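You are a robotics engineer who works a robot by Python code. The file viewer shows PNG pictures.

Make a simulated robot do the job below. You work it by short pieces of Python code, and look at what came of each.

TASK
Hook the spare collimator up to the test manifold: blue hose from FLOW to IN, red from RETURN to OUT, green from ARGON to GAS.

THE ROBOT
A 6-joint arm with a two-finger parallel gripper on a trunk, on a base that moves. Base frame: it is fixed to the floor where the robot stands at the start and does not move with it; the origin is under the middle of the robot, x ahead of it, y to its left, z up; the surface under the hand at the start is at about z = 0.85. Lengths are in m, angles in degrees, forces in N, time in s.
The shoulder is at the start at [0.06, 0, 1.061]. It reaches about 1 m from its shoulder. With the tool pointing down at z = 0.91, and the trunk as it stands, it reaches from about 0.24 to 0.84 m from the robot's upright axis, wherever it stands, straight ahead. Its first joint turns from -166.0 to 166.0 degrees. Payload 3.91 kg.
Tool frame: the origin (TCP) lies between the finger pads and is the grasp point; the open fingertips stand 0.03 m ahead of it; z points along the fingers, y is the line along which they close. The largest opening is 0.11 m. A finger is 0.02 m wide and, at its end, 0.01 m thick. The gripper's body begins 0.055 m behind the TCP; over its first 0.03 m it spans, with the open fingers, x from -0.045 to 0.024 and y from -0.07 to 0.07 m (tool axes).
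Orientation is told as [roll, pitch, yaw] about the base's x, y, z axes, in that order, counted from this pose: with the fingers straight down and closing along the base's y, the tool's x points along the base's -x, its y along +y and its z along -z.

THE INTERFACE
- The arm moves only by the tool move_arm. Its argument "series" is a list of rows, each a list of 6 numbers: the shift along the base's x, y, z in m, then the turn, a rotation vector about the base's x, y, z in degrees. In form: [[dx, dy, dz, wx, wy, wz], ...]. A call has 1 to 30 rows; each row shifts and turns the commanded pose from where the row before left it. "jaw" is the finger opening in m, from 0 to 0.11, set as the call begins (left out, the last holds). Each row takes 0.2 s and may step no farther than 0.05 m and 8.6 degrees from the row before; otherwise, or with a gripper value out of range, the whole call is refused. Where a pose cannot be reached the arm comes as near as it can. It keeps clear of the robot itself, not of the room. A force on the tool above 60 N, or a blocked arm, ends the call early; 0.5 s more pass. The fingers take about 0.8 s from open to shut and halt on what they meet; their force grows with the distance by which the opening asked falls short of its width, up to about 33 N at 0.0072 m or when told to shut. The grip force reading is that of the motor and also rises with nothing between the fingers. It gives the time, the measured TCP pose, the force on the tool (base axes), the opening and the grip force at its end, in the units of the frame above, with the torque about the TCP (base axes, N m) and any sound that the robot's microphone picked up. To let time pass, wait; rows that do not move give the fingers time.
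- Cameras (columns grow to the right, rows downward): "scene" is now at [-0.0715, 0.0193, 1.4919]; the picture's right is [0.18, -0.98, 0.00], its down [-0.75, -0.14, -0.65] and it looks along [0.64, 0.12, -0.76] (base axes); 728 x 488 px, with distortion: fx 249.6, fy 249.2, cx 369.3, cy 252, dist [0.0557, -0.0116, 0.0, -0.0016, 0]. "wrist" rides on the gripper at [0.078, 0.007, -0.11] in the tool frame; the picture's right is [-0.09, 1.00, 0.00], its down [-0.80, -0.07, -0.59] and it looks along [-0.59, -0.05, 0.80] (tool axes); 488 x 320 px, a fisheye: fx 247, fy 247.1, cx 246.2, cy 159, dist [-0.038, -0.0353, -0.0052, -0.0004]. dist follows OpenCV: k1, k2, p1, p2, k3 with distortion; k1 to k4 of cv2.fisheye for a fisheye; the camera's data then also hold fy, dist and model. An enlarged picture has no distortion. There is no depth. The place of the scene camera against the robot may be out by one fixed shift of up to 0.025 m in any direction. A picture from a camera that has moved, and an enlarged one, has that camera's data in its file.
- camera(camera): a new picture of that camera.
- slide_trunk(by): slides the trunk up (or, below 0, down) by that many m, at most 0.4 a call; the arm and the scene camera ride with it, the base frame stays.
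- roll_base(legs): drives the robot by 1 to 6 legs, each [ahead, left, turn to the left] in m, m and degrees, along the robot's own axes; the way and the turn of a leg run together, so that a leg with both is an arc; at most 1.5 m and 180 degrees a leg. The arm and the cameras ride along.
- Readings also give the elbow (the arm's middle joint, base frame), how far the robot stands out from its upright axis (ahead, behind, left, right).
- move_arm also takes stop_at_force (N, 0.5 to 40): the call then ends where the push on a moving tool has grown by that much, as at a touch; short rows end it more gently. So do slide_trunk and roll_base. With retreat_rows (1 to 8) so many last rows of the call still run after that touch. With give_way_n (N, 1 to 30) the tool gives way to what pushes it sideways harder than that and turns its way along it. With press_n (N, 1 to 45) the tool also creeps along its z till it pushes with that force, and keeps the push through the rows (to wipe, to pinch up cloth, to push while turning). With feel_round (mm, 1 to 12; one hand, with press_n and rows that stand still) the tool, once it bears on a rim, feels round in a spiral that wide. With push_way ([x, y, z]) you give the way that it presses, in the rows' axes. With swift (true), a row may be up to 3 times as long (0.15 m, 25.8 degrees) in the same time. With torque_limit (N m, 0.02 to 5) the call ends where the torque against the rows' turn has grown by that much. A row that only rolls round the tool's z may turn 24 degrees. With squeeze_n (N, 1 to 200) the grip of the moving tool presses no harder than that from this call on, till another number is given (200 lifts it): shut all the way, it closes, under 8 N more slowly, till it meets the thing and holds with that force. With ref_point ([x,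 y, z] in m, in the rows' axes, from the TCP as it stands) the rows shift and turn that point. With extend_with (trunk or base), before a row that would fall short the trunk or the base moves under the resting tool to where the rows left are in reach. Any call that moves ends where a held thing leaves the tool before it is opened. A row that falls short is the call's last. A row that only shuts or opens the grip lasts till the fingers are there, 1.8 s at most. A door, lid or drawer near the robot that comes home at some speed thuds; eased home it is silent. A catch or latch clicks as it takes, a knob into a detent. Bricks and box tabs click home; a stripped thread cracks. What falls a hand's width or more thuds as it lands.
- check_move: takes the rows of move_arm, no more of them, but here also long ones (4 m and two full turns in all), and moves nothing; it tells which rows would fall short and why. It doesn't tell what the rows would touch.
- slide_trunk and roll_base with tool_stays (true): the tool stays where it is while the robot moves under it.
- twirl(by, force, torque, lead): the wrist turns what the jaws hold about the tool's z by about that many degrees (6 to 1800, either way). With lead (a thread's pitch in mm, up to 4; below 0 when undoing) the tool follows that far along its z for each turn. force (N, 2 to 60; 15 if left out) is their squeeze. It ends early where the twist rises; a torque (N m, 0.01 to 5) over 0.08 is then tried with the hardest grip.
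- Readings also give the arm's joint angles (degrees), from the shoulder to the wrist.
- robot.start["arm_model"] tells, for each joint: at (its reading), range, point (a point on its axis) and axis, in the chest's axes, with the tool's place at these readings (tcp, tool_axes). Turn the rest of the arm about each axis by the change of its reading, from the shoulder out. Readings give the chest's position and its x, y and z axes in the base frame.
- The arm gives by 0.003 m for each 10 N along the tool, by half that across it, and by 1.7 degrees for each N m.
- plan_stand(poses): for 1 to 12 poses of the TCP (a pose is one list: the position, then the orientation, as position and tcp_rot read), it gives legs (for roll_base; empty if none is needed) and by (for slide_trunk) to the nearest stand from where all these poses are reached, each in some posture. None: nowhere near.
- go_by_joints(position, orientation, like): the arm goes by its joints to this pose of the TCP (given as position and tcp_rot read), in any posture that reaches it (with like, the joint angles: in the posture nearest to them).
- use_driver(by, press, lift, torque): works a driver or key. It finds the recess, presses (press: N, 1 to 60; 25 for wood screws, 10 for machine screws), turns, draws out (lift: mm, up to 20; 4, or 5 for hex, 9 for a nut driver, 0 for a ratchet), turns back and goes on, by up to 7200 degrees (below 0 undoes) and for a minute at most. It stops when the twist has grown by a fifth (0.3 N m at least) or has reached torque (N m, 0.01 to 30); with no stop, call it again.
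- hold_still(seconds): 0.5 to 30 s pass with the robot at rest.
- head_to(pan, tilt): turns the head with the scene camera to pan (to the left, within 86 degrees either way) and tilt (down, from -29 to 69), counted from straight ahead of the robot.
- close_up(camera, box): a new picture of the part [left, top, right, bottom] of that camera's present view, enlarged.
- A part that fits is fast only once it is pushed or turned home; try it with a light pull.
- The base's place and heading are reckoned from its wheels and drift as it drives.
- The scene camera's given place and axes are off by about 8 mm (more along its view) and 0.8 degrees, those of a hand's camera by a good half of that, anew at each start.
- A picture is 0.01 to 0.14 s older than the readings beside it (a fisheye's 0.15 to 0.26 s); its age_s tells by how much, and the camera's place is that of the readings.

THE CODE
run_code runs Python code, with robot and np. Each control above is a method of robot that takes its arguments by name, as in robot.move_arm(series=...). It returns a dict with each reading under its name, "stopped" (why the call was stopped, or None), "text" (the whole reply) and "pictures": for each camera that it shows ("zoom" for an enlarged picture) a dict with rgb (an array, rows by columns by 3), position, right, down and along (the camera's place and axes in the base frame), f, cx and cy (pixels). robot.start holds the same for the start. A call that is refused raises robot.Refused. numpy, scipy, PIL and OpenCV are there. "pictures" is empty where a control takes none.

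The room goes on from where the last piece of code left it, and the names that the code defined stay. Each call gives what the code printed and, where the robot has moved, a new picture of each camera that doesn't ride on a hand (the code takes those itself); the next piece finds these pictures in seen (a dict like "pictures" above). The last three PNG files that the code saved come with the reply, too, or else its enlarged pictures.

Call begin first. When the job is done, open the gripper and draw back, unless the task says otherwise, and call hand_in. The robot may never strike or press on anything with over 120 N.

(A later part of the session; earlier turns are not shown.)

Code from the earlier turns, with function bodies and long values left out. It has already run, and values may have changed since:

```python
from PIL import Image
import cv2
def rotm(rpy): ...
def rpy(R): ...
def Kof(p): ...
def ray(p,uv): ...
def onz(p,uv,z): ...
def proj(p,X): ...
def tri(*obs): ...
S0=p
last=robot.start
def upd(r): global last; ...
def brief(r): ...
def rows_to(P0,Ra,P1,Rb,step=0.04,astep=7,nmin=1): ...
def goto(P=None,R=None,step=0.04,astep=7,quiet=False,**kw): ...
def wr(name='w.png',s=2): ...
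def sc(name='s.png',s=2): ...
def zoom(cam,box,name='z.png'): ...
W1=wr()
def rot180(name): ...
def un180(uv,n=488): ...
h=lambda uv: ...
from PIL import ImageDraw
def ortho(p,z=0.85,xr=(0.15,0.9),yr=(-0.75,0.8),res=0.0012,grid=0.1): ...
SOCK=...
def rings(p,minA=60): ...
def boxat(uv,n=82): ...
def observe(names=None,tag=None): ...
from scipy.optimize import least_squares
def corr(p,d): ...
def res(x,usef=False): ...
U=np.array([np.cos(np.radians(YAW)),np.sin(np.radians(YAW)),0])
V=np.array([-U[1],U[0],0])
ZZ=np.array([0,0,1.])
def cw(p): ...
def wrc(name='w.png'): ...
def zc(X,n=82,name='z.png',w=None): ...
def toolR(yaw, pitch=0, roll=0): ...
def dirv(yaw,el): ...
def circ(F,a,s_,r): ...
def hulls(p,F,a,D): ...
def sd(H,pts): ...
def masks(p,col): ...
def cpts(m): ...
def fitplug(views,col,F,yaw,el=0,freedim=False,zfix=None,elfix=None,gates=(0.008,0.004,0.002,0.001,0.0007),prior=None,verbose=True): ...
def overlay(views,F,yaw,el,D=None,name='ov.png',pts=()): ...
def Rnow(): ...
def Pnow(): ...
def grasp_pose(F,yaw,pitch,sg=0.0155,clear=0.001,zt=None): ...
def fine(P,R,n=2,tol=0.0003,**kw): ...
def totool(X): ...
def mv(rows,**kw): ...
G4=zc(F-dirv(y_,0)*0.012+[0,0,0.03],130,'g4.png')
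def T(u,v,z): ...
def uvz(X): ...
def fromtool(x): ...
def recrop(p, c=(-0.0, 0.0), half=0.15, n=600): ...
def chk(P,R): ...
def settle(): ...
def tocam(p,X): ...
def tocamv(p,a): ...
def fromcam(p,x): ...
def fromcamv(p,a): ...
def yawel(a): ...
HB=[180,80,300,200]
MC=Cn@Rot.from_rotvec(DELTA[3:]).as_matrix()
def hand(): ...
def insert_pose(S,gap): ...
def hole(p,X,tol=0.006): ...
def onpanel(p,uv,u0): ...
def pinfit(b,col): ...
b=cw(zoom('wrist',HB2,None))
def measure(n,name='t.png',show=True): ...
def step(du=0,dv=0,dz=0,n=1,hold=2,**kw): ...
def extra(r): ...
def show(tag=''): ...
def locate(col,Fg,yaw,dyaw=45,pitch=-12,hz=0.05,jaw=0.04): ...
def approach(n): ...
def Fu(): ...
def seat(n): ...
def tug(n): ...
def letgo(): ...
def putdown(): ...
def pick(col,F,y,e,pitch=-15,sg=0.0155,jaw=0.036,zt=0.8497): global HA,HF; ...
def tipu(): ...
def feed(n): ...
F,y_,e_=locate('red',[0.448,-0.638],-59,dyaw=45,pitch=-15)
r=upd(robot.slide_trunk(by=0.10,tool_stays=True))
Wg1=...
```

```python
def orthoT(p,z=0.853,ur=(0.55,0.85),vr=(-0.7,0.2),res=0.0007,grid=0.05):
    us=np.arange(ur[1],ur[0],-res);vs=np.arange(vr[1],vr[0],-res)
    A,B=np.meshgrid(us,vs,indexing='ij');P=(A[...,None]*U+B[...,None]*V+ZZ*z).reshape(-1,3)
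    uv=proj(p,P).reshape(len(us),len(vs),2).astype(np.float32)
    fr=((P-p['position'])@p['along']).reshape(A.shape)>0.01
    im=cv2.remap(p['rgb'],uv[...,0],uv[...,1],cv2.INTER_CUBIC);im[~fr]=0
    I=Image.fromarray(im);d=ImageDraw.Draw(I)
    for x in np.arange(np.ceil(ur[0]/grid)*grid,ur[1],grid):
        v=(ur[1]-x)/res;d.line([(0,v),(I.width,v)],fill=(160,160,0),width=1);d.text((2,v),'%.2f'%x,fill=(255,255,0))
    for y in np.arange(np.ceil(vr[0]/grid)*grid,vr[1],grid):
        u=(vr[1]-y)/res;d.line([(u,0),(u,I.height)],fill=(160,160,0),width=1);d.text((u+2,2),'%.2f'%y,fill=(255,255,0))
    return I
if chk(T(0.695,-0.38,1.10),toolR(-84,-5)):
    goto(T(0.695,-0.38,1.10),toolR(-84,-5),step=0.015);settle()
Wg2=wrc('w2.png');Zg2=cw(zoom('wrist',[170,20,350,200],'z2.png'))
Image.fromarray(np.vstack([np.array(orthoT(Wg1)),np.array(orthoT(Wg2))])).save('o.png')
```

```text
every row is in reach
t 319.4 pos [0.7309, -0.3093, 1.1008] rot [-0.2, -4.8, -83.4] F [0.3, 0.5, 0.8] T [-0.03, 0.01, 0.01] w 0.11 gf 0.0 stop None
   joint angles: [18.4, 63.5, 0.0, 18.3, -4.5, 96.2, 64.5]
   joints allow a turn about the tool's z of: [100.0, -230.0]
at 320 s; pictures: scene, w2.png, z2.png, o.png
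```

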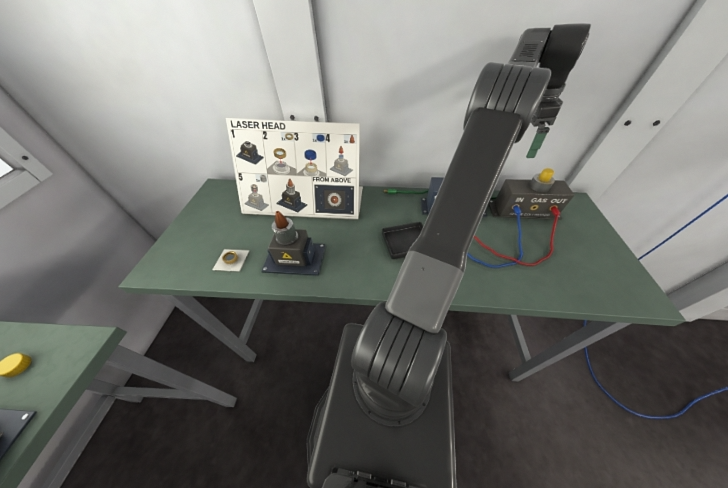

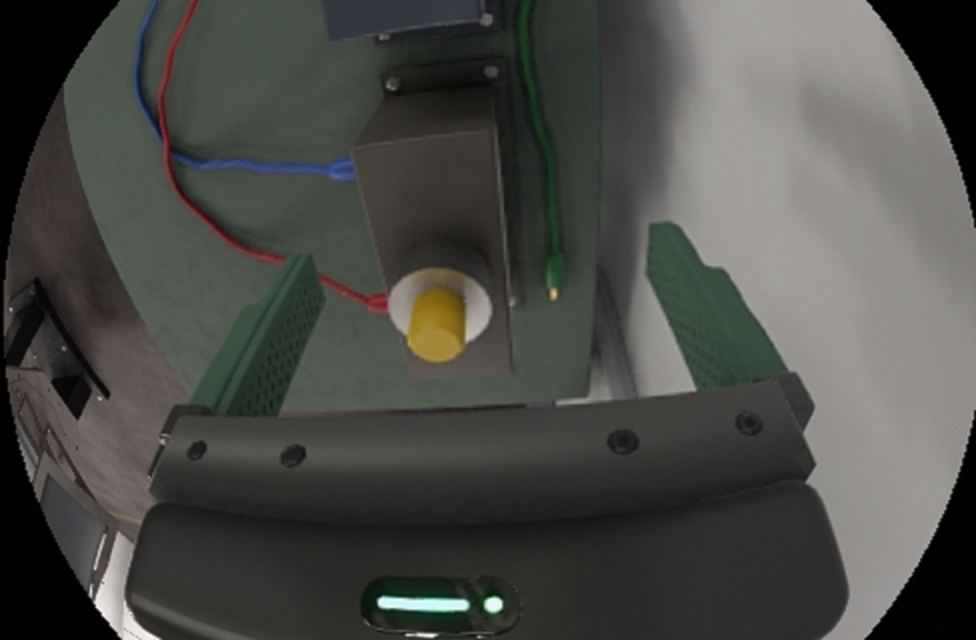

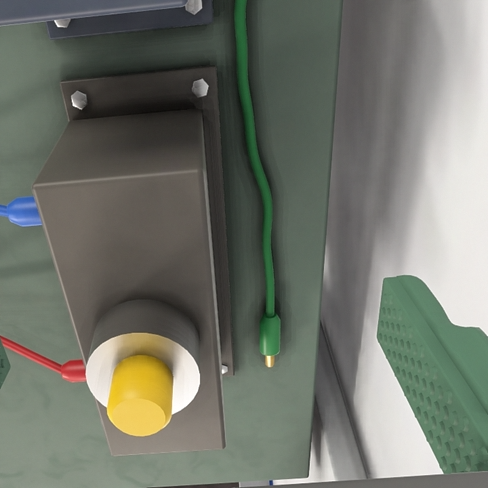

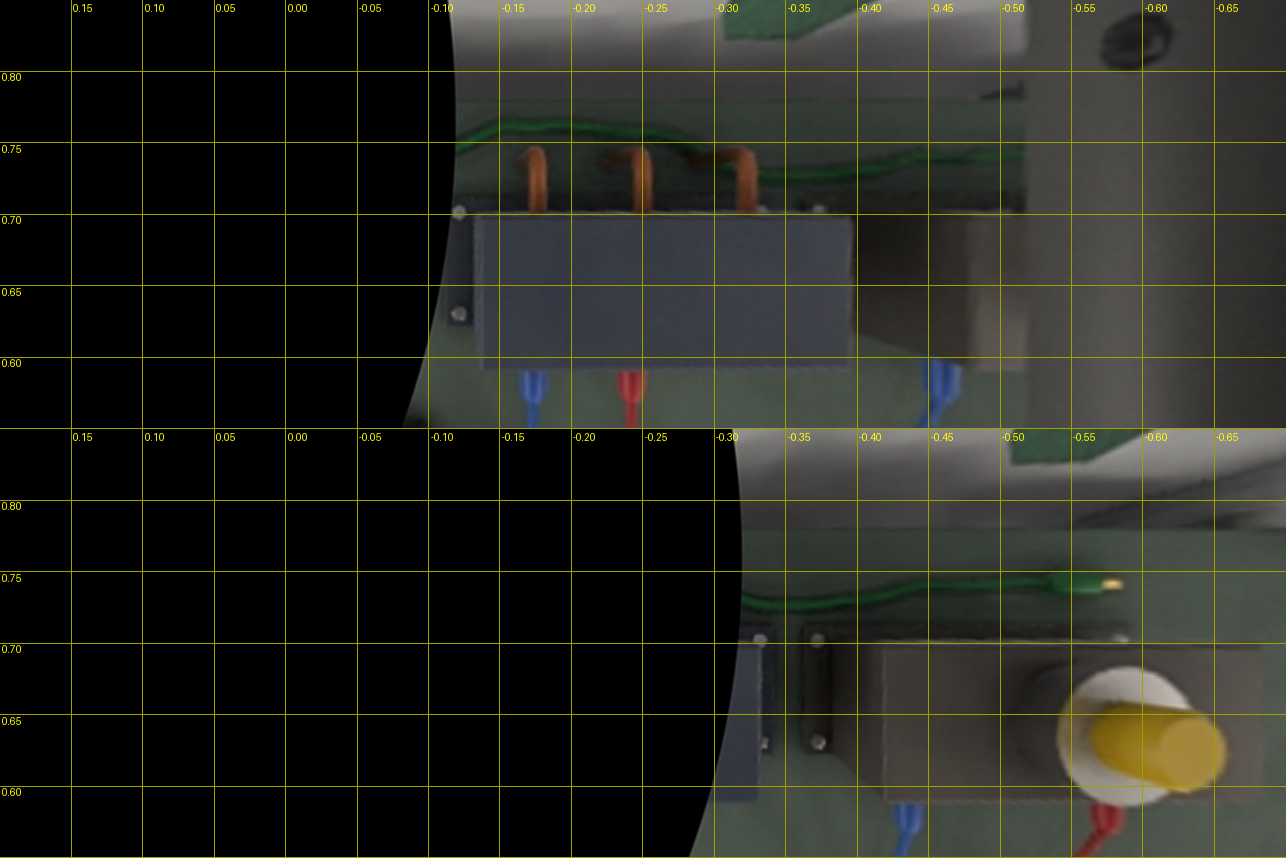

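```python
goto(T(0.705,-0.29,1.06),toolR(-84,-5),step=0.015,stop_at_force=5);settle()
Zg3=zc(T(0.737,-0.287,0.86),60,'z1.png');Wg3=wrc('w.png')
```

```text
t 324.4 pos [0.7299, -0.2168, 1.0599] rot [0.2, -4.8, -84.5] F [-0.4, 0.6, -0.6] T [0.0, -0.01, 0.0] w 0.11 gf 0.0 stop None
   joint angles: [11.3, 57.5, 0.0, 36.6, -4.6, 84.3, 73.6]
   joints allow a turn about the tool's z of: [90.0, -240.0]
at 325 s; pictures: scene, z1.png, w.png
```

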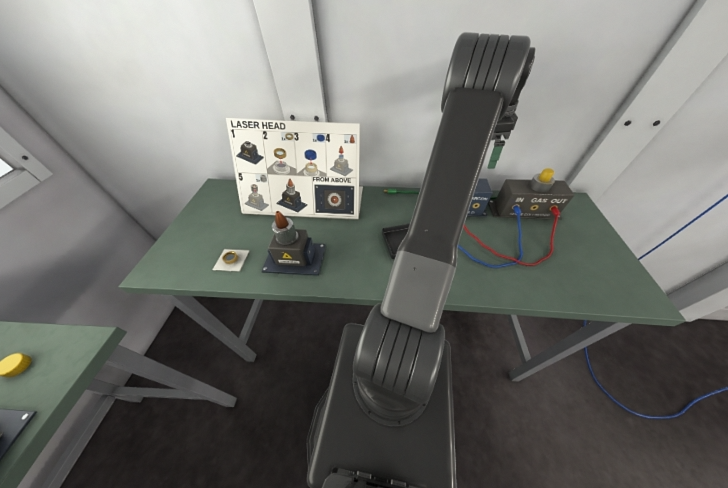

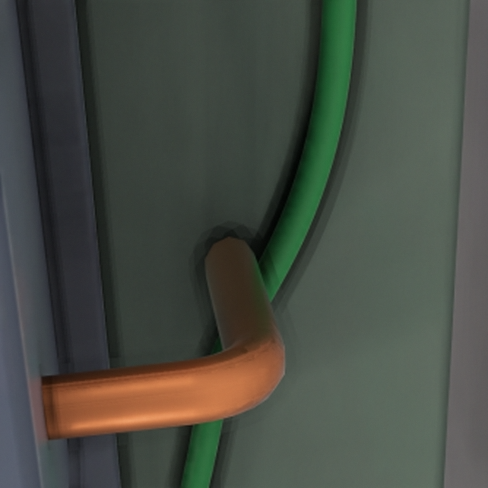

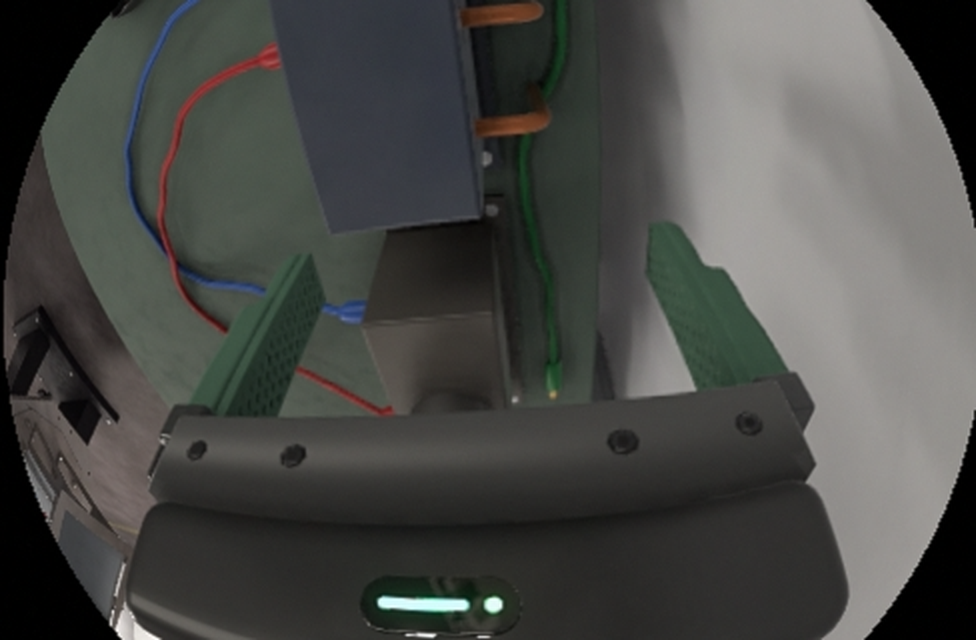

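```python
for uv in ((135,411),(163,410),(871,320),(908,311)): print(uvz(onz(cw(W1),h(uv),1.084)))
goto(T(0.64,-0.15,1.10),toolR(-40,0),jaw=0.11)
goto(T(0.64,-0.05,1.06),toolR(30,0))
goto(T(0.675,-0.02,0.98),toolR(30,-5),step=0.02);settle()
Fg=T(0.742,0.012,0.8595)
g1=zc(Fg-V*0.012,90,None)
goto(T(0.69,-0.03,1.02),toolR(96,-8,0),step=0.02);settle()
g2=zc(Fg-V*0.012,90,None);w=wrc()
F,y_,e_,_=fitplug([g1,g2],'green',Fg,96,0,gates=(0.012,0.008,0.004,0.002,0.001,0.0007));print(uvz(F))
overlay([g1,g2],F,y_,e_)
```

```text
[ 0.8199 -0.8277  1.084 ]
[ 0.8193 -0.7405  1.084 ]
[0.8155 0.2912 1.084 ]
[0.8143 0.3769 1.084 ]
t 326.8 pos [0.6524, -0.0852, 1.1007] rot [0.0, -0.3, -39.6] F [-0.7, 0.6, -0.3] T [-0.01, 0.01, -0.01] w 0.11 gf 0.1 stop None
   joint angles: [1.7, 41.4, 0.0, 58.8, -0.3, 79.6, 38.0]
   joints allow a turn about the tool's z of: [130.0, -210.0]
t 329.8 pos [0.641, 0.015, 1.0586] rot [0.1, 0.3, 29.7] F [0.4, 0.7, -1.6] T [0.01, 0.0, -0.02] w 0.11 gf 0.1 stop None
   joint angles: [-7.9, 41.4, 0.0, 65.6, -0.1, 73.1, -21.8]
   joints allow a turn about the tool's z of: [190.0, -150.0]
t 331.3 pos [0.6744, 0.0488, 0.9812] rot [-0.1, -5.2, 30.2] F [0.0, -0.2, 0.1] T [-0.01, 0.01, -0.01] w 0.11 gf 0.1 stop None
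   joint angles: [-10.0, 48.5, 0.0, 66.5, 2.0, 60.0, -21.1]
   joints allow a turn about the tool's z of: [190.0, -150.0]
t 334.1 pos [0.6877, 0.0397, 1.0198] rot [0.1, -8.1, 95.9] F [-1.1, 0.4, 0.6] T [0.0, -0.02, 0.01] w 0.11 gf 0.1 stop None
   joint angles: [-6.8, 49.8, 0.0, 55.9, 8.4, 74.4, -91.3]
   joints allow a turn about the tool's z of: [260.0, -80.0]
F [0.7337 0.0909 0.8607] yaw 95.6 el 5.4 rms 0.34 [(178, 135), (183, 93)] 
[0.7392 0.0162 0.8607]
at 335 s; pictures: scene, w.png, ov.png
```

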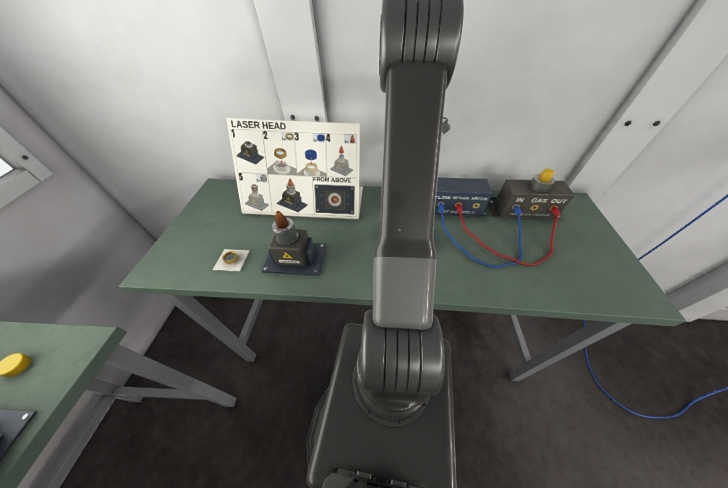

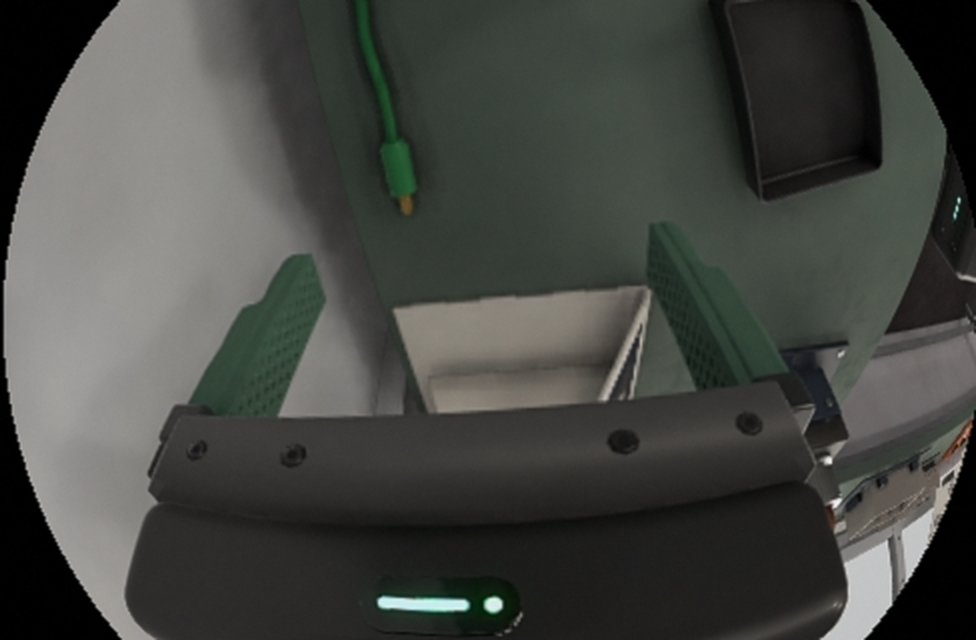

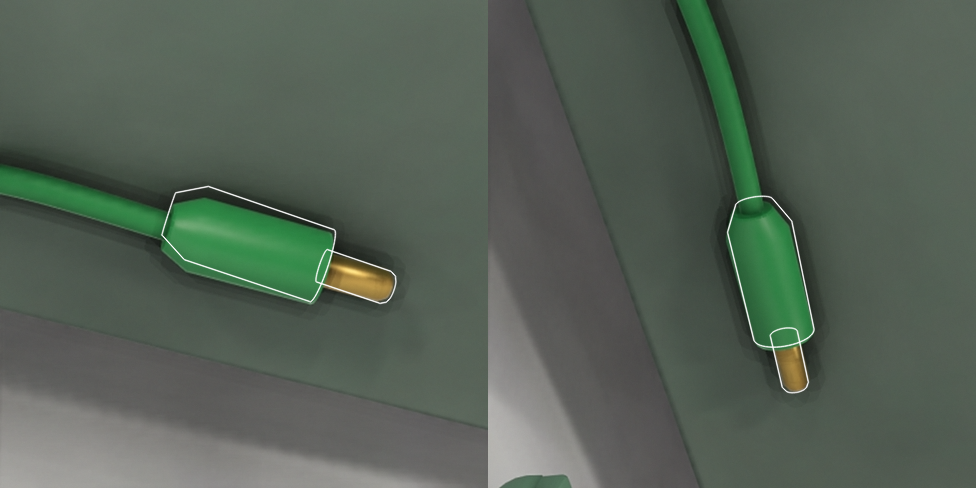

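```python
def hs(p,pts):
    hsv=cv2.cvtColor(cv2.GaussianBlur(p['rgb'],(0,0),1),cv2.COLOR_RGB2HSV);print([tuple(int(x) for x in hsv[v,u]) for u,v in pts])
hs(g1,[(250,215),(250,235),(250,255),(250,275),(250,283),(250,190),(250,100),(250,320)])
hs(g2,[(250,270),(265,270),(280,270),(305,270),(325,270),(60,482)])
hs(G4,[(140,300),(180,250),(330,220),(200,400),(300,400)]);hs(b,[(140,300),(180,250),(330,220),(170,300)])
old_masks=masks
def masks(p,col):
    m,g=old_masks(p,col)
    if col=='green':
        hsv=cv2.cvtColor(cv2.GaussianBlur(p['rgb'],(0,0),0.7),cv2.COLOR_RGB2HSV).astype(int)
        m=((hsv[...,0]>55)&(hsv[...,0]<80)&(hsv[...,1]>GS)&(hsv[...,2]>45)).astype(np.uint8)
        m=cv2.morphologyEx(m,cv2.MORPH_CLOSE,np.ones((9,9),np.uint8))
    return m,g
GS=100
F,y_,e_,_=fitplug([g1,g2],'green',Fg,96,0,gates=(0.012,0.008,0.004,0.002,0.001,0.0007));print(uvz(F))
overlay([g1,g2],F,y_,e_)
Image.fromarray(np.hstack([masks(g,'green')[0]*255 for g in (g1,g2,G4)])).save('m.png')
```

```text
[(68, 167, 125), (66, 127, 150), (68, 157, 140), (67, 142, 126), (67, 132, 116), (63, 44, 70), (60, 31, 100), (63, 33, 85)]
[(67, 147, 97), (67, 141, 116), (67, 153, 128), (68, 164, 131), (57, 38, 60), (69, 67, 107)]
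[(69, 72, 128), (70, 73, 126), (68, 74, 124), (54, 26, 137), (68, 73, 129)]
[(69, 69, 114), (107, 51, 90), (69, 72, 124), (99, 55, 88)]
F [0.7334 0.0902 0.8622] yaw 96.0 el 0.6 rms 0.22 [(384, 140), (328, 92)] 
[0.7388 0.0157 0.8622]
at 335 s; pictures: ov.png, m.png
```

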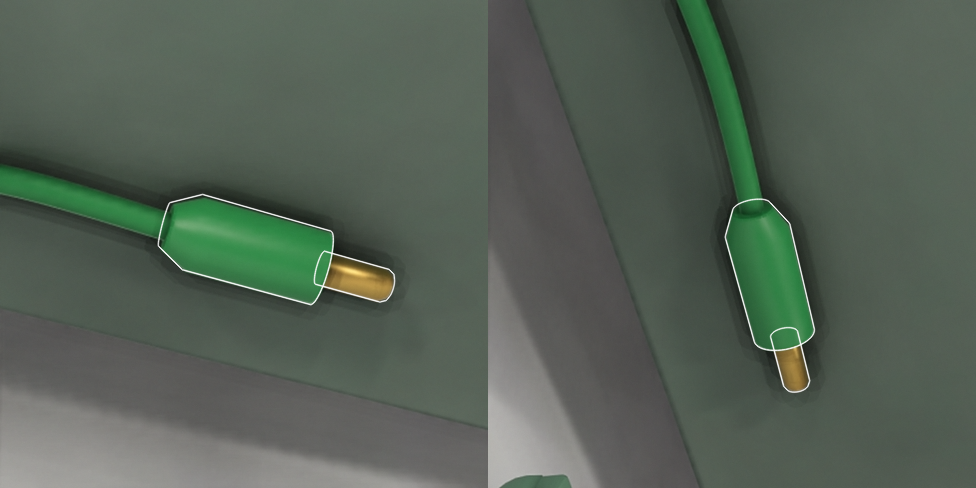

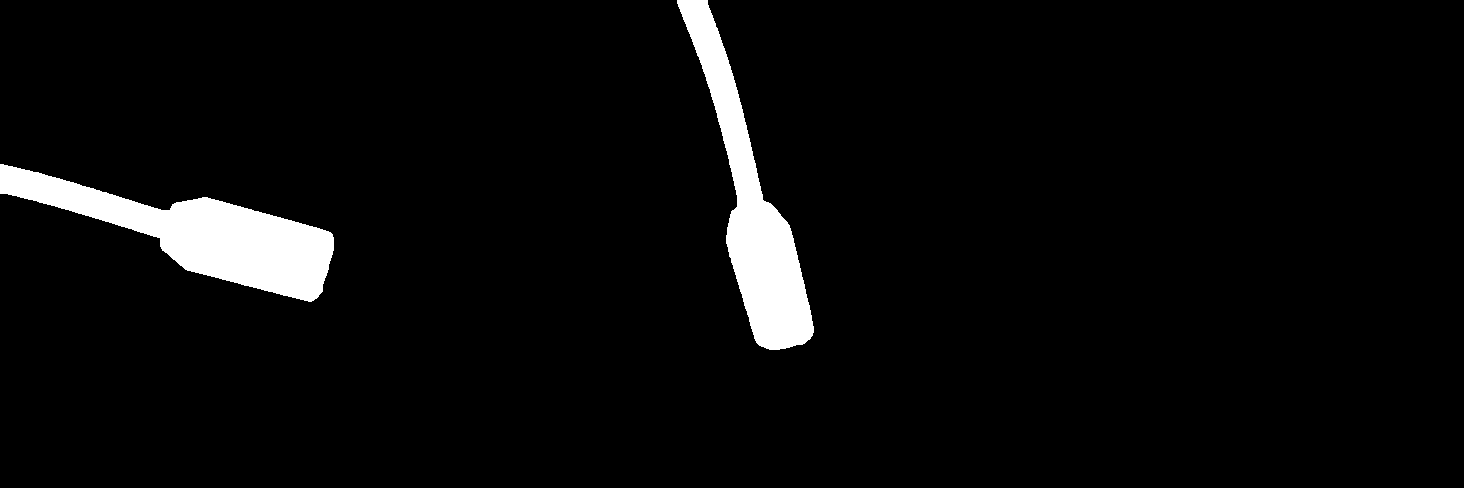

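```python
def gp2(F,yaw,pitch=-4,roll=-4,sg=0.0155,ztip=0.8527):
    R=toolR(yaw,pitch,roll);G=np.array([F[0],F[1],0.858])-dirv(yaw,0)*sg;z=R[:,2]
    return G+z*(ztip-G[2])/z[2]-0.03*z,R
P,R=gp2(F,y_);print(uvz(P),uvz(R[:,2]))
goto(P+[0,0,0.10]-U*0.03,R,jaw=0.032,step=0.02)
r=goto(P+[0,0,0.07],R,step=0.005,stop_at_force=4)
if not r['stopped']: r=goto(P+[0,0,0.02],R,step=0.005,stop_at_force=4)
settle()
g3=zc(F-V*0.012,120,None);w=wrc()
F3,y3,e3,_=fitplug([g3],'green',F,y_,0,zfix=0.8595,elfix=0,gates=(0.006,0.004,0.002,0.001,0.0007));overlay([g3],F3,y3,e3)
```

```text
[ 0.7371 -0.0016  0.8826] [ 0.0693  0.07   -0.9951]
t 335.8 pos [0.7048, 0.0704, 0.982] rot [-3.9, -3.6, 96.4] F [0.8, 0.2, -0.6] T [0.0, 0.01, 0.0] w 0.032 gf 0.0 stop None
   joint angles: [-10.9, 52.5, 0.0, 57.9, 3.8, 65.4, -86.8]
   joints allow a turn about the tool's z of: [260.0, -80.0]
t 338.0 pos [0.7333, 0.073, 0.9526] rot [-4.3, -4.3, 96.5] F [0.1, -0.9, 0.2] T [0.02, -0.02, -0.01] w 0.032 gf 0.2 stop None
   joint angles: [-10.4, 57.9, 0.0, 52.2, 4.4, 65.3, -87.5]
   joints allow a turn about the tool's z of: [260.0, -80.0]
t 340.6 pos [0.734, 0.0728, 0.9039] rot [-3.8, -4.0, 96.3] F [0.2, -0.1, 0.3] T [0.01, 0.02, 0.02] w 0.032 gf 0.0 stop None
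   joint angles: [-10.5, 61.7, 0.0, 53.2, 4.2, 60.8, -87.7]
   joints allow a turn about the tool's z of: [260.0, -80.0]
F [0.7338 0.0912 0.8595] yaw 96.2 el 0.0 rms 0.08 [(428, 106)]
at 341 s; pictures: scene, w.png, ov.png
```

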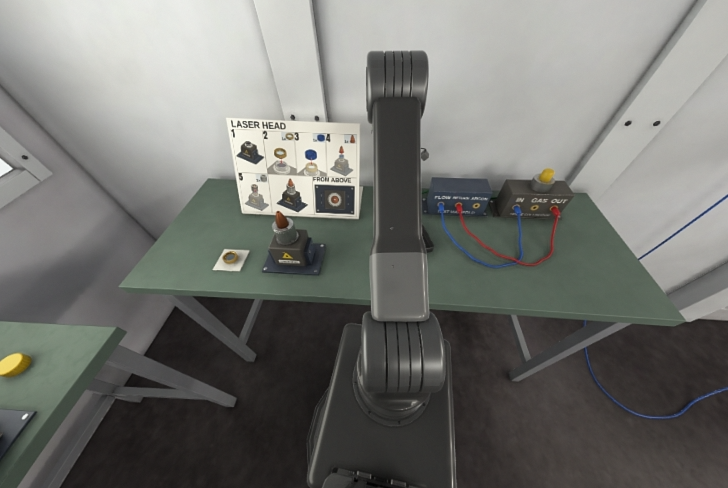

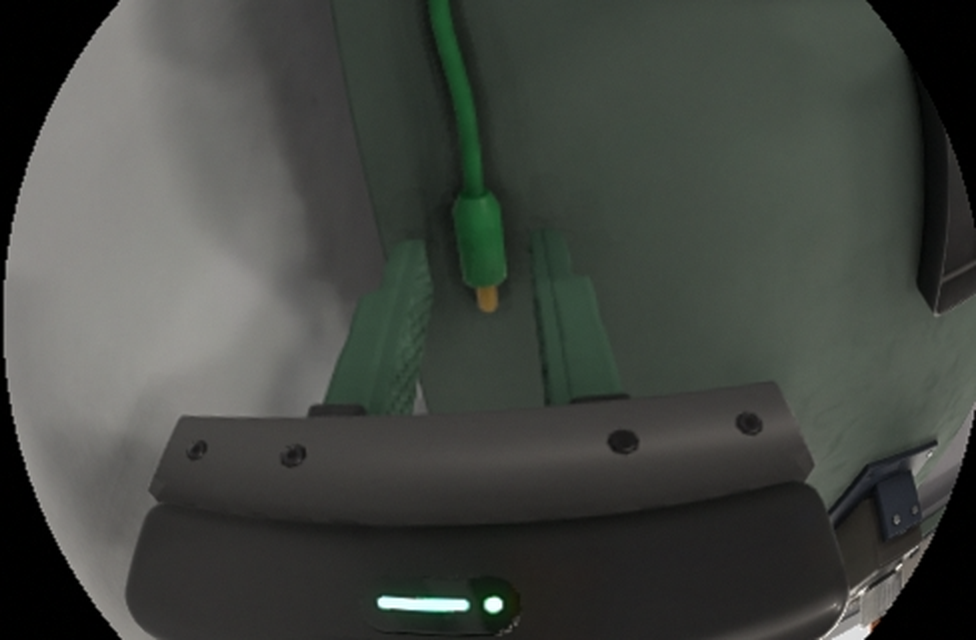

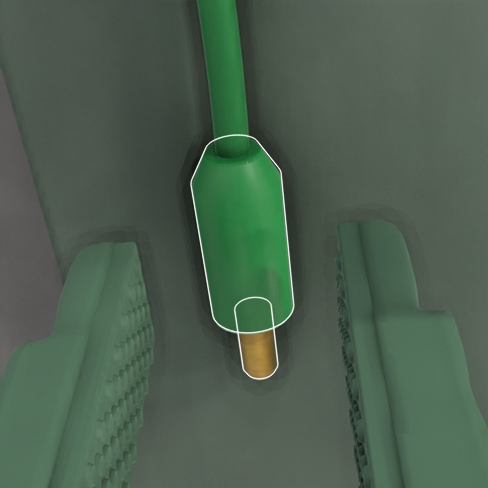

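```python
P,R=gp2(F3,y3,ztip=0.8522)
r=goto(P+[0,0,0.005],R,step=0.004,stop_at_force=3)
d=P-Pnow();r=mv([d/4]*4+[[0,0,0]],stop_at_force=3);brief(r)
if r['stopped']: mv([[0,0,0.0005],[0,0,0]])
settle()
b4=cw(zoom('wrist',HB,None))
F4,y4,e4,_=fitplug([b4],'green',F3,y3,0,gates=(0.004,0.002,0.001,0.0007))
overlay([b4],F4,y4,e4,name='t0.png')
HF0=tocam(b4,F4);HA0=tocamv(b4,dirv(y4,e4));HF,HA=HF0,HA0;print('before',HF,HA,hand())
if hand()[0][2]<0.028 and abs(hand()[0][1])<0.004:
    r=mv([[0,0,0]]*3,jaw=0.0);print(r['width'],r['finger_force'],r['ft_force'])
    r=mv([[0,0,0.01]]*3+[[0,0,0]]*2);brief(r)
    b=cw(zoom('wrist',HB,None))
    Fx,yx,ex,_=fitplug([b],'green',fromcam(b,HF),*yawel(fromcamv(b,HA)),gates=(0.003,0.002,0.001,0.0007,0.0005))
    HF1=tocam(b,Fx);HA1=tocamv(b,dirv(yx,ex));print('after',HF1,HA1)
    HF=HF1*HF0[2]/HF1[2];at=MC@HA0;at[1]=0.003;HA=MC.T@(at/np.linalg.norm(at));print(hand())
    overlay([b],fromcam(b,HF),*yawel(fromcamv(b,HA)),name='t1.png')
```

```text
t 342.5 pos [0.7346, 0.0738, 0.8862] rot [-3.9, -4.0, 96.4] F [0.2, 0.2, 0.7] T [0.0, -0.01, -0.01] w 0.032 gf 0.0 stop None
   joint angles: [-10.6, 63.1, 0.0, 53.3, 4.2, 59.3, -87.7]
   joints allow a turn about the tool's z of: [260.0, -80.0]
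t 343.7 pos [0.7336, 0.0733, 0.8825] rot [-3.9, -3.9, 96.4] F [0.7, 0.4, 0.4] T [0.01, -0.04, 0.03] w 0.032 gf 0.1 stop None
   joint angles: [-10.6, 63.3, 0.0, 53.7, 4.3, 58.7, -87.7]
   joints allow a turn about the tool's z of: [260.0, -80.0]
F [0.7346 0.0938 0.8587] yaw 96.2 el 0.5 rms 0.13 [(473, 106)] 
before [-0.0047 -0.003   0.1648] [0.0979 0.761  0.6414] (array([-0.0175, -0.0018,  0.024 ]), array([-0.9983,  0.0008,  0.0592]))
0.0144 33.5 [0.8, 0.0, 0.7]
t 346.5 pos [0.7321, 0.0731, 0.9139] rot [-3.8, -3.9, 96.5] F [-0.3, 0.4, -0.1] T [0.01, 0.0, 0.04] w 0.0144 gf 33.1 stop None
   mean force: [-0.09, -0.39, 0.43]
   joint angles: [-10.6, 60.8, 0.0, 53.2, 4.1, 61.8, -87.5]
   joints allow a turn about the tool's z of: [260.0, -80.0]
F [0.7319 0.0926 0.8893] yaw 96.6 el 1.6 rms 0.21 [(276, 108)] 
after [-0.0025 -0.0032  0.1664] [0.1028 0.7729 0.6263]
(array([-0.0175,  0.0005,  0.0241]), array([-0.9982,  0.003 ,  0.0592]))
at 347 s; pictures: scene, t0.png, t1.png
```

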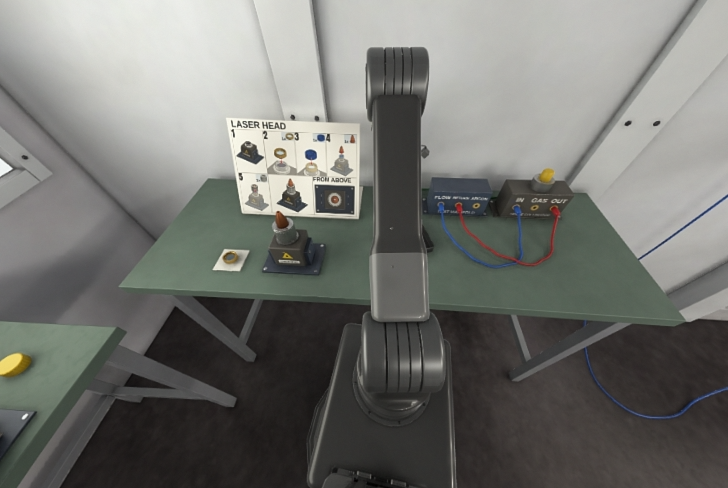

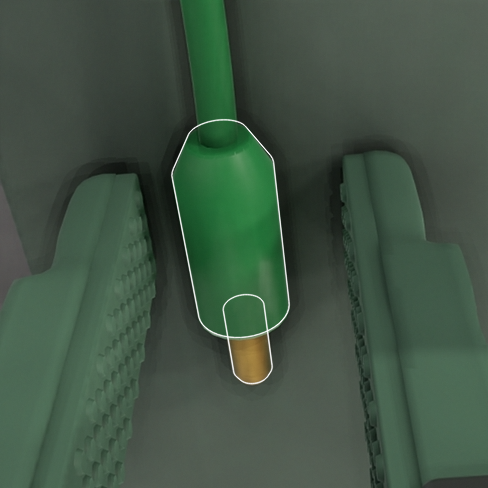

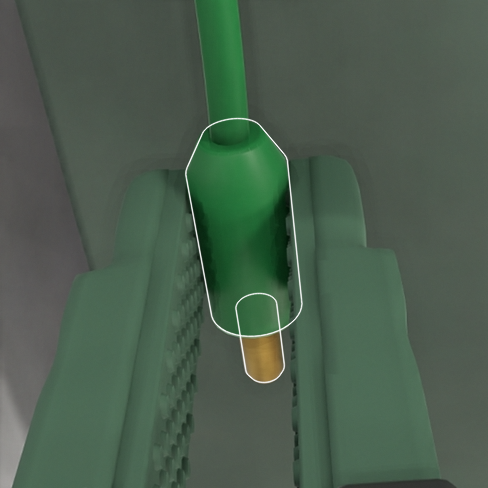

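```python
def chkpath(wps):
    P0,Ra=Pnow(),Rnow();rows=[]
    for P,R in wps:
        rows+=rows_to(P0,Ra,P,R,0.12,25);P0,Ra=P,R
    t=robot.check_move(series=[[float(x) for x in q] for q in rows])['text'];print(len(rows),t);return t.startswith('every')
r=upd(robot.slide_trunk(by=0.05,tool_stays=True));print(r['chest position'],r['position'])
WP=[(T(0.725,0.0,1.10),toolR(96,-20,-8)),(T(0.72,0.01,1.25),toolR(75,-40,-5)),(T(0.715,0.01,1.38),toolR(45,-55,0)),(T(0.70,0.0,1.48),toolR(20,-60)),(T(0.68,0.0,1.55),toolR(6,-60))]
if chkpath(WP):
    for P,R in WP[:2]:
        r=goto(P,R,step=0.01,astep=3,stop_at_force=3)
        if r['stopped']: break
w=wrc();z=zoom('scene',[330,90,630,290],'z.png')
```

```text
[0.004, -0.0, 1.1117] [0.733, 0.073, 0.9124]
9 every row is in reach
t 356.1 pos [0.722, 0.0717, 1.102] rot [-8.4, -19.9, 98.7] F [-0.1, 0.4, -0.4] T [0.02, 0.03, 0.02] w 0.0144 gf 33.2 stop None
   joint angles: [-5.5, 49.5, 0.0, 50.5, 21.1, 73.1, -96.6]
   joints allow a turn about the tool's z of: [270.0, -70.0]
t 362.6 pos [0.7149, 0.0844, 1.2501] rot [-6.3, -39.8, 78.9] F [0.0, 0.2, 0.1] T [0.01, 0.01, 0.01] w 0.0144 gf 32.9 stop None
   joint angles: [-1.1, 40.2, 0.0, 45.8, 37.6, 79.1, -77.9]
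   joints allow a turn about the tool's z of: [250.0, -90.0]
at 363 s; pictures: scene, w.png, z.png
```

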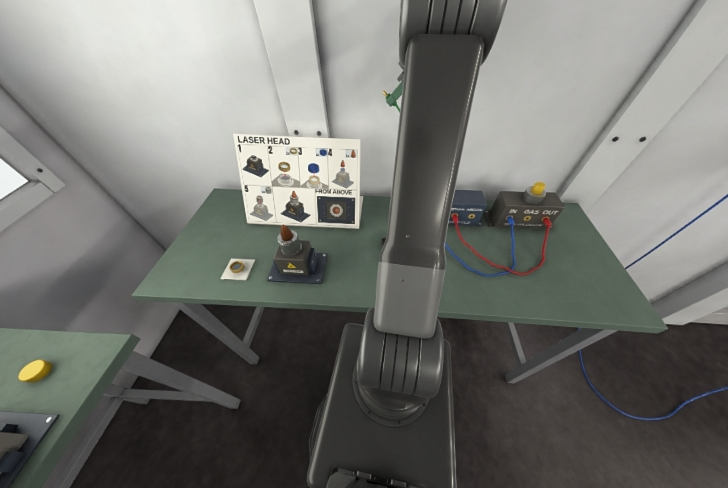

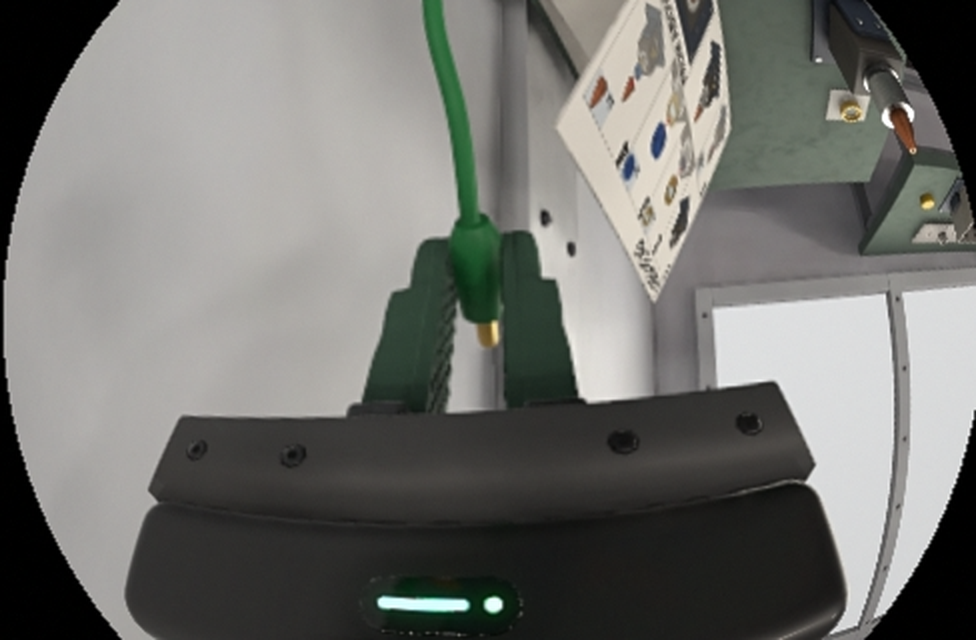

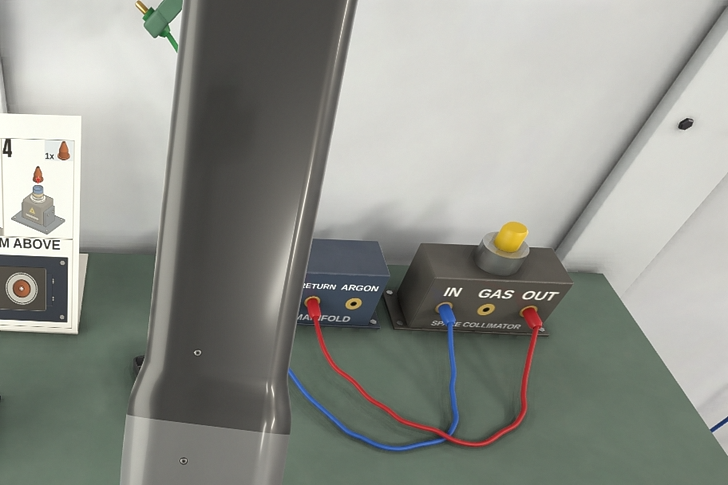

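```python
WP=[(T(0.715,0.02,1.38),toolR(55,-55,0)),(T(0.70,0.02,1.47),toolR(45,-65)),(T(0.68,0.02,1.53),toolR(45,-70))]
if chkpath(WP):
    for P,R in WP:
        r=goto(P,R,step=0.008,astep=3,stop_at_force=3)
        if r['stopped']: break
settle();brief(last)
z=zoom('scene',[300,0,560,260],'z.png')
```

```text
4 every row is in reach
t 368.1 pos [0.7106, 0.0928, 1.3774] rot [-0.4, -55.4, 55.0] F [-0.3, 0.1, 0.8] T [-0.04, 0.0, -0.03] w 0.0144 gf 32.6 stop None
   joint angles: [0.0, 31.0, 0.0, 45.6, 45.3, 70.6, -57.4]
   joints allow a turn about the tool's z of: [230.0, -110.0]
t 372.3 pos [0.6942, 0.0897, 1.4723] rot [-0.5, -64.4, 45.7] F [0.3, -0.8, -0.5] T [0.02, -0.01, -0.02] w 0.0144 gf 32.7 stop None
   joint angles: [-0.5, 24.2, 0.0, 45.3, 45.3, 63.4, -47.8]
   joints allow a turn about the tool's z of: [220.0, -120.0]
t 375.4 pos [0.6728, 0.0896, 1.5294] rot [1.7, -70.2, 43.6] F [-1.0, -0.2, -0.2] T [0.01, -0.01, -0.02] w 0.0144 gf 33.1 stop None
   joint angles: [0.7, 21.4, 0.0, 42.5, 49.0, 64.0, -45.5]
   joints allow a turn about the tool's z of: [210.0, -120.0]
t 376.0 pos [0.6728, 0.0896, 1.5294] rot [1.7, -70.2, 43.6] F [0.1, 0.1, -0.8] T [0.02, 0.02, 0.02] w 0.0144 gf 33.2 stop None
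   mean force: [-0.13, -0.05, -0.62]
   joint angles: [0.7, 21.4, 0.0, 42.5, 48.9, 64.0, -45.4]
at 376 s; pictures: scene, z.png
```

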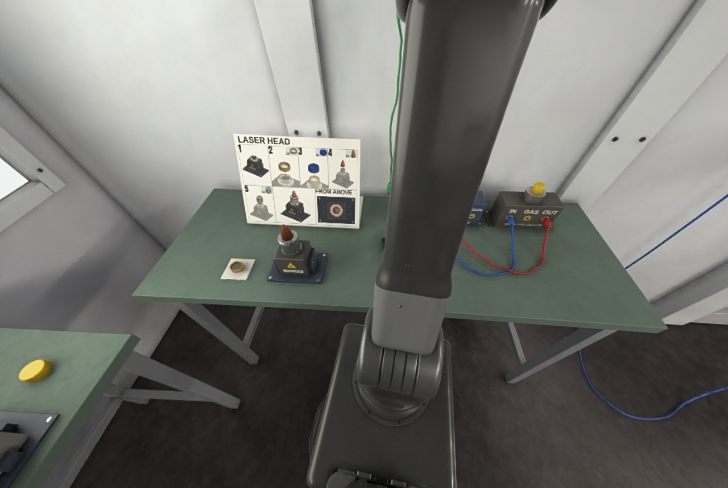

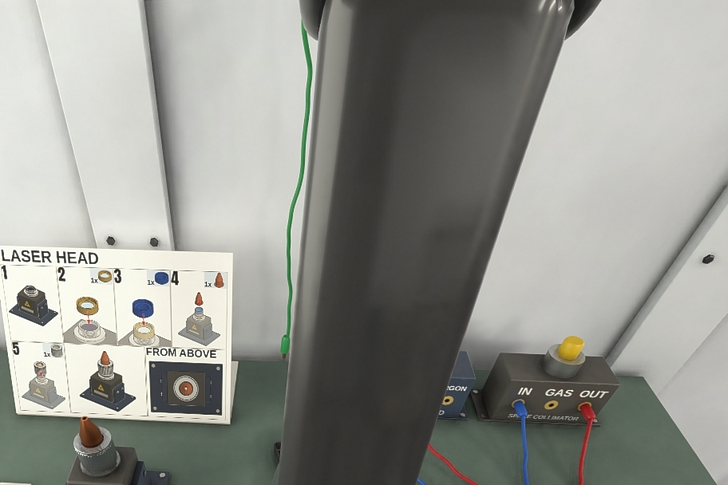

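```python
WP=[(T(0.50,0.0,1.55),toolR(30,-65)),(T(0.45,-0.30,1.55),toolR(0,-60)),(T(0.47,-0.58,1.53),toolR(-15,-65)),(T(0.53,-0.645,1.48),toolR(-15,-70))]
if chkpath(WP):
    for P,R in WP:
        r=goto(P,R,step=0.011,astep=3)
        if r['stopped']: break
upd(robot.hold_still(seconds=3));brief(last)
z=zoom('scene',[468,60,728,320],'z.png')
```

```text
9 every row is in reach
t 381.0 pos [0.4984, 0.0511, 1.5498] rot [-0.5, -65.1, 30.4] F [0.1, 0.1, -1.0] T [-0.01, -0.01, 0.0] w 0.0144 gf 33.2 stop None
   joint angles: [-3.3, -4.2, 0.0, 65.9, 28.1, 59.0, -27.4]
   joints allow a turn about the tool's z of: [200.0, -140.0]
t 387.6 pos [0.4787, -0.2549, 1.5485] rot [0.3, -60.2, -0.3] F [0.8, 0.1, 0.1] T [0.03, -0.01, 0.0] w 0.0144 gf 32.9 stop None
   joint angles: [37.6, 5.5, 0.0, 54.1, 34.2, 70.1, -33.9]
   joints allow a turn about the tool's z of: [200.0, -130.0]
t 393.7 pos [0.5255, -0.5318, 1.5304] rot [-0.4, -64.7, -15.0] F [-0.2, 0.4, 0.0] T [0.0, -0.02, -0.03] w 0.0144 gf 32.4 stop None
   joint angles: [53.8, 35.3, 0.0, 20.5, 36.7, 69.6, -33.5]
   joints allow a turn about the tool's z of: [200.0, -130.0]
t 396.9 pos [0.5912, -0.5864, 1.4804] rot [-0.3, -70.2, -14.8] F [-0.2, -0.2, -0.5] T [-0.03, -0.03, -0.03] w 0.0144 gf 33.2 stop None
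   joint angles: [52.8, 46.4, 0.0, 12.2, 40.6, 62.6, -36.3]
   joints allow a turn about the tool's z of: [200.0, -130.0]
t 399.9 pos [0.5914, -0.5866, 1.48] rot [-0.2, -70.2, -14.8] F [0.0, 0.4, -0.2] T [-0.01, -0.02, 0.05] w 0.0144 gf 33.5 stop None
   mean force: [0.04, -0.04, -0.61]
   joint angles: [52.8, 46.5, 0.0, 12.2, 40.6, 62.6, -36.3]
at 400 s; pictures: scene, z.png
```

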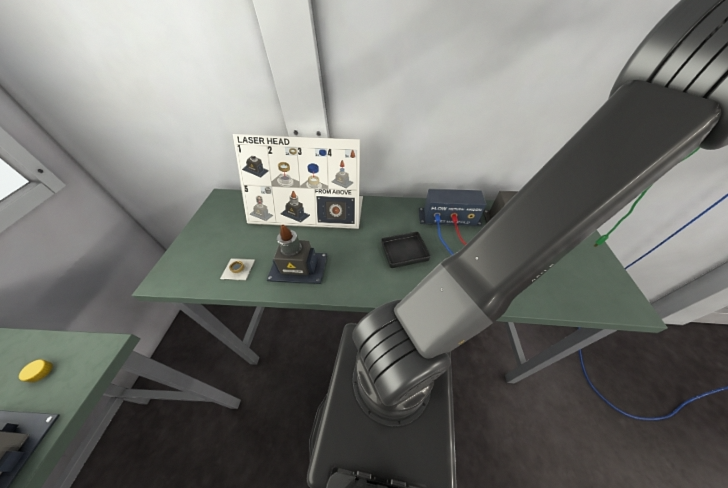

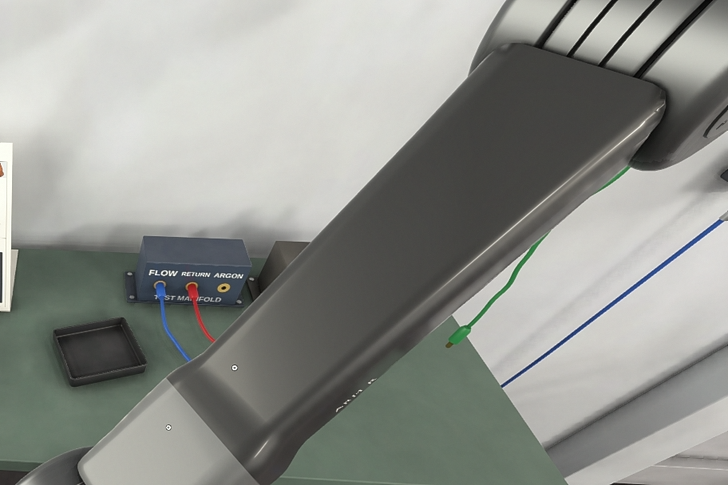

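```python
KP=[(SOCK['IN'],(515.5,207)),(SOCK['GAS'],(534,207.5)),(SOCK['OUT'],(552,208)),(T(0.739,0.032,0.86),h((768,383))),([0.3643,-0.375,0.86],h((1076,577))),([0.7804,0.3709,1.0849],h((635,236))),([0.7744,0.4604,1.0827],h((586,233))),([0.3035,0.232,0.86],h((643,548)))]
def rs(d): return np.r_[np.concatenate([proj(corr(S0,d),X)[0]-uv for X,uv in KP]),d[:3]/0.03*0.5,np.degrees(d[3:])/1*0.5]
ss=least_squares(rs,np.zeros(6));DS=ss.x;print(DS[:3],np.degrees(DS[3:]),np.round(ss.fun[:-6],1))
def cs(p): return corr(p,DS)
z=cs(z);print('ARG',proj(z,SOCK['ARG']))
for zz in (0.86,0.88,0.9,0.92): print(uvz(onz(z,(447,348),zz)))
print('table edge',uvz(onz(z,(500,387),0.852)))
```

```text
[-0.0093  0.0342  0.0055] [-0.6546  0.4616 -0.3073] [ 0.   0.4  0.1  0.8  0.8  1.1  1.5 -1.1 -0.3 -0.2 -1.4  0.6 -2.1  0.8  1.3 -2.1]
ARG [[223.7992 288.4529]]
[ 0.5427 -0.6894  0.86  ]
[ 0.5234 -0.6675  0.88  ]
[ 0.5041 -0.6455  0.9   ]
[ 0.4848 -0.6236  0.92  ]
table edge [ 0.465  -0.7476  0.852 ]
at 400 s; pictures: none, as the robot has not moved
```

```python
WP=[(T(0.525,-0.635,1.44),toolR(-10,-70)),(T(0.43,-0.62,1.375),toolR(0,-75)),(T(0.36,-0.57,1.27),toolR(20,-70)),(T(0.34,-0.48,1.17),toolR(40,-55)),(T(0.37,-0.38,1.08),toolR(40,-35)),(T(0.45,-0.31,1.01),toolR(25,-15)),(T(0.54,-0.287,0.96),toolR(6,-4))]
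ims=[]
if chkpath(WP):
    for P,R in WP[:3]:
        r=goto(P,R,step=0.008,astep=3)
        z=cs(zoom('scene',[488,160,728,340],None));ims.append(z['rgb'])
        if r['stopped']: break
    for i,im in enumerate(ims): Image.fromarray(im).save('z%d.png'%i)
```

```text
11 every row is in reach
t 403.6 pos [0.5886, -0.5789, 1.4417] rot [0.0, -69.8, -9.9] F [0.0, -0.4, 0.1] T [-0.01, -0.02, 0.01] w 0.0144 gf 32.9 stop None
   joint angles: [54.3, 45.2, 0.0, 19.9, 47.8, 62.3, -45.8]
   joints allow a turn about the tool's z of: [210.0, -120.0]
t 407.8 pos [0.4899, -0.5733, 1.3747] rot [0.7, -75.1, -0.6] F [-1.3, -0.2, -0.5] T [0.0, -0.02, 0.0] w 0.0144 gf 32.6 stop None
   joint angles: [65.8, 40.5, 0.0, 38.8, 69.6, 70.2, -72.3]
   joints allow a turn about the tool's z of: [240.0, -100.0]
t 411.7 pos [0.4147, -0.5311, 1.2697] rot [0.6, -70.1, 19.5] F [-0.2, 0.6, -0.5] T [-0.02, -0.01, 0.05] w 0.0144 gf 32.9 stop None
   joint angles: [71.7, 43.6, 0.0, 47.3, 70.1, 91.3, -91.4]
   joints allow a turn about the tool's z of: [260.0, -80.0]
at 412 s; pictures: scene, z0.png, z1.png, z2.png
```

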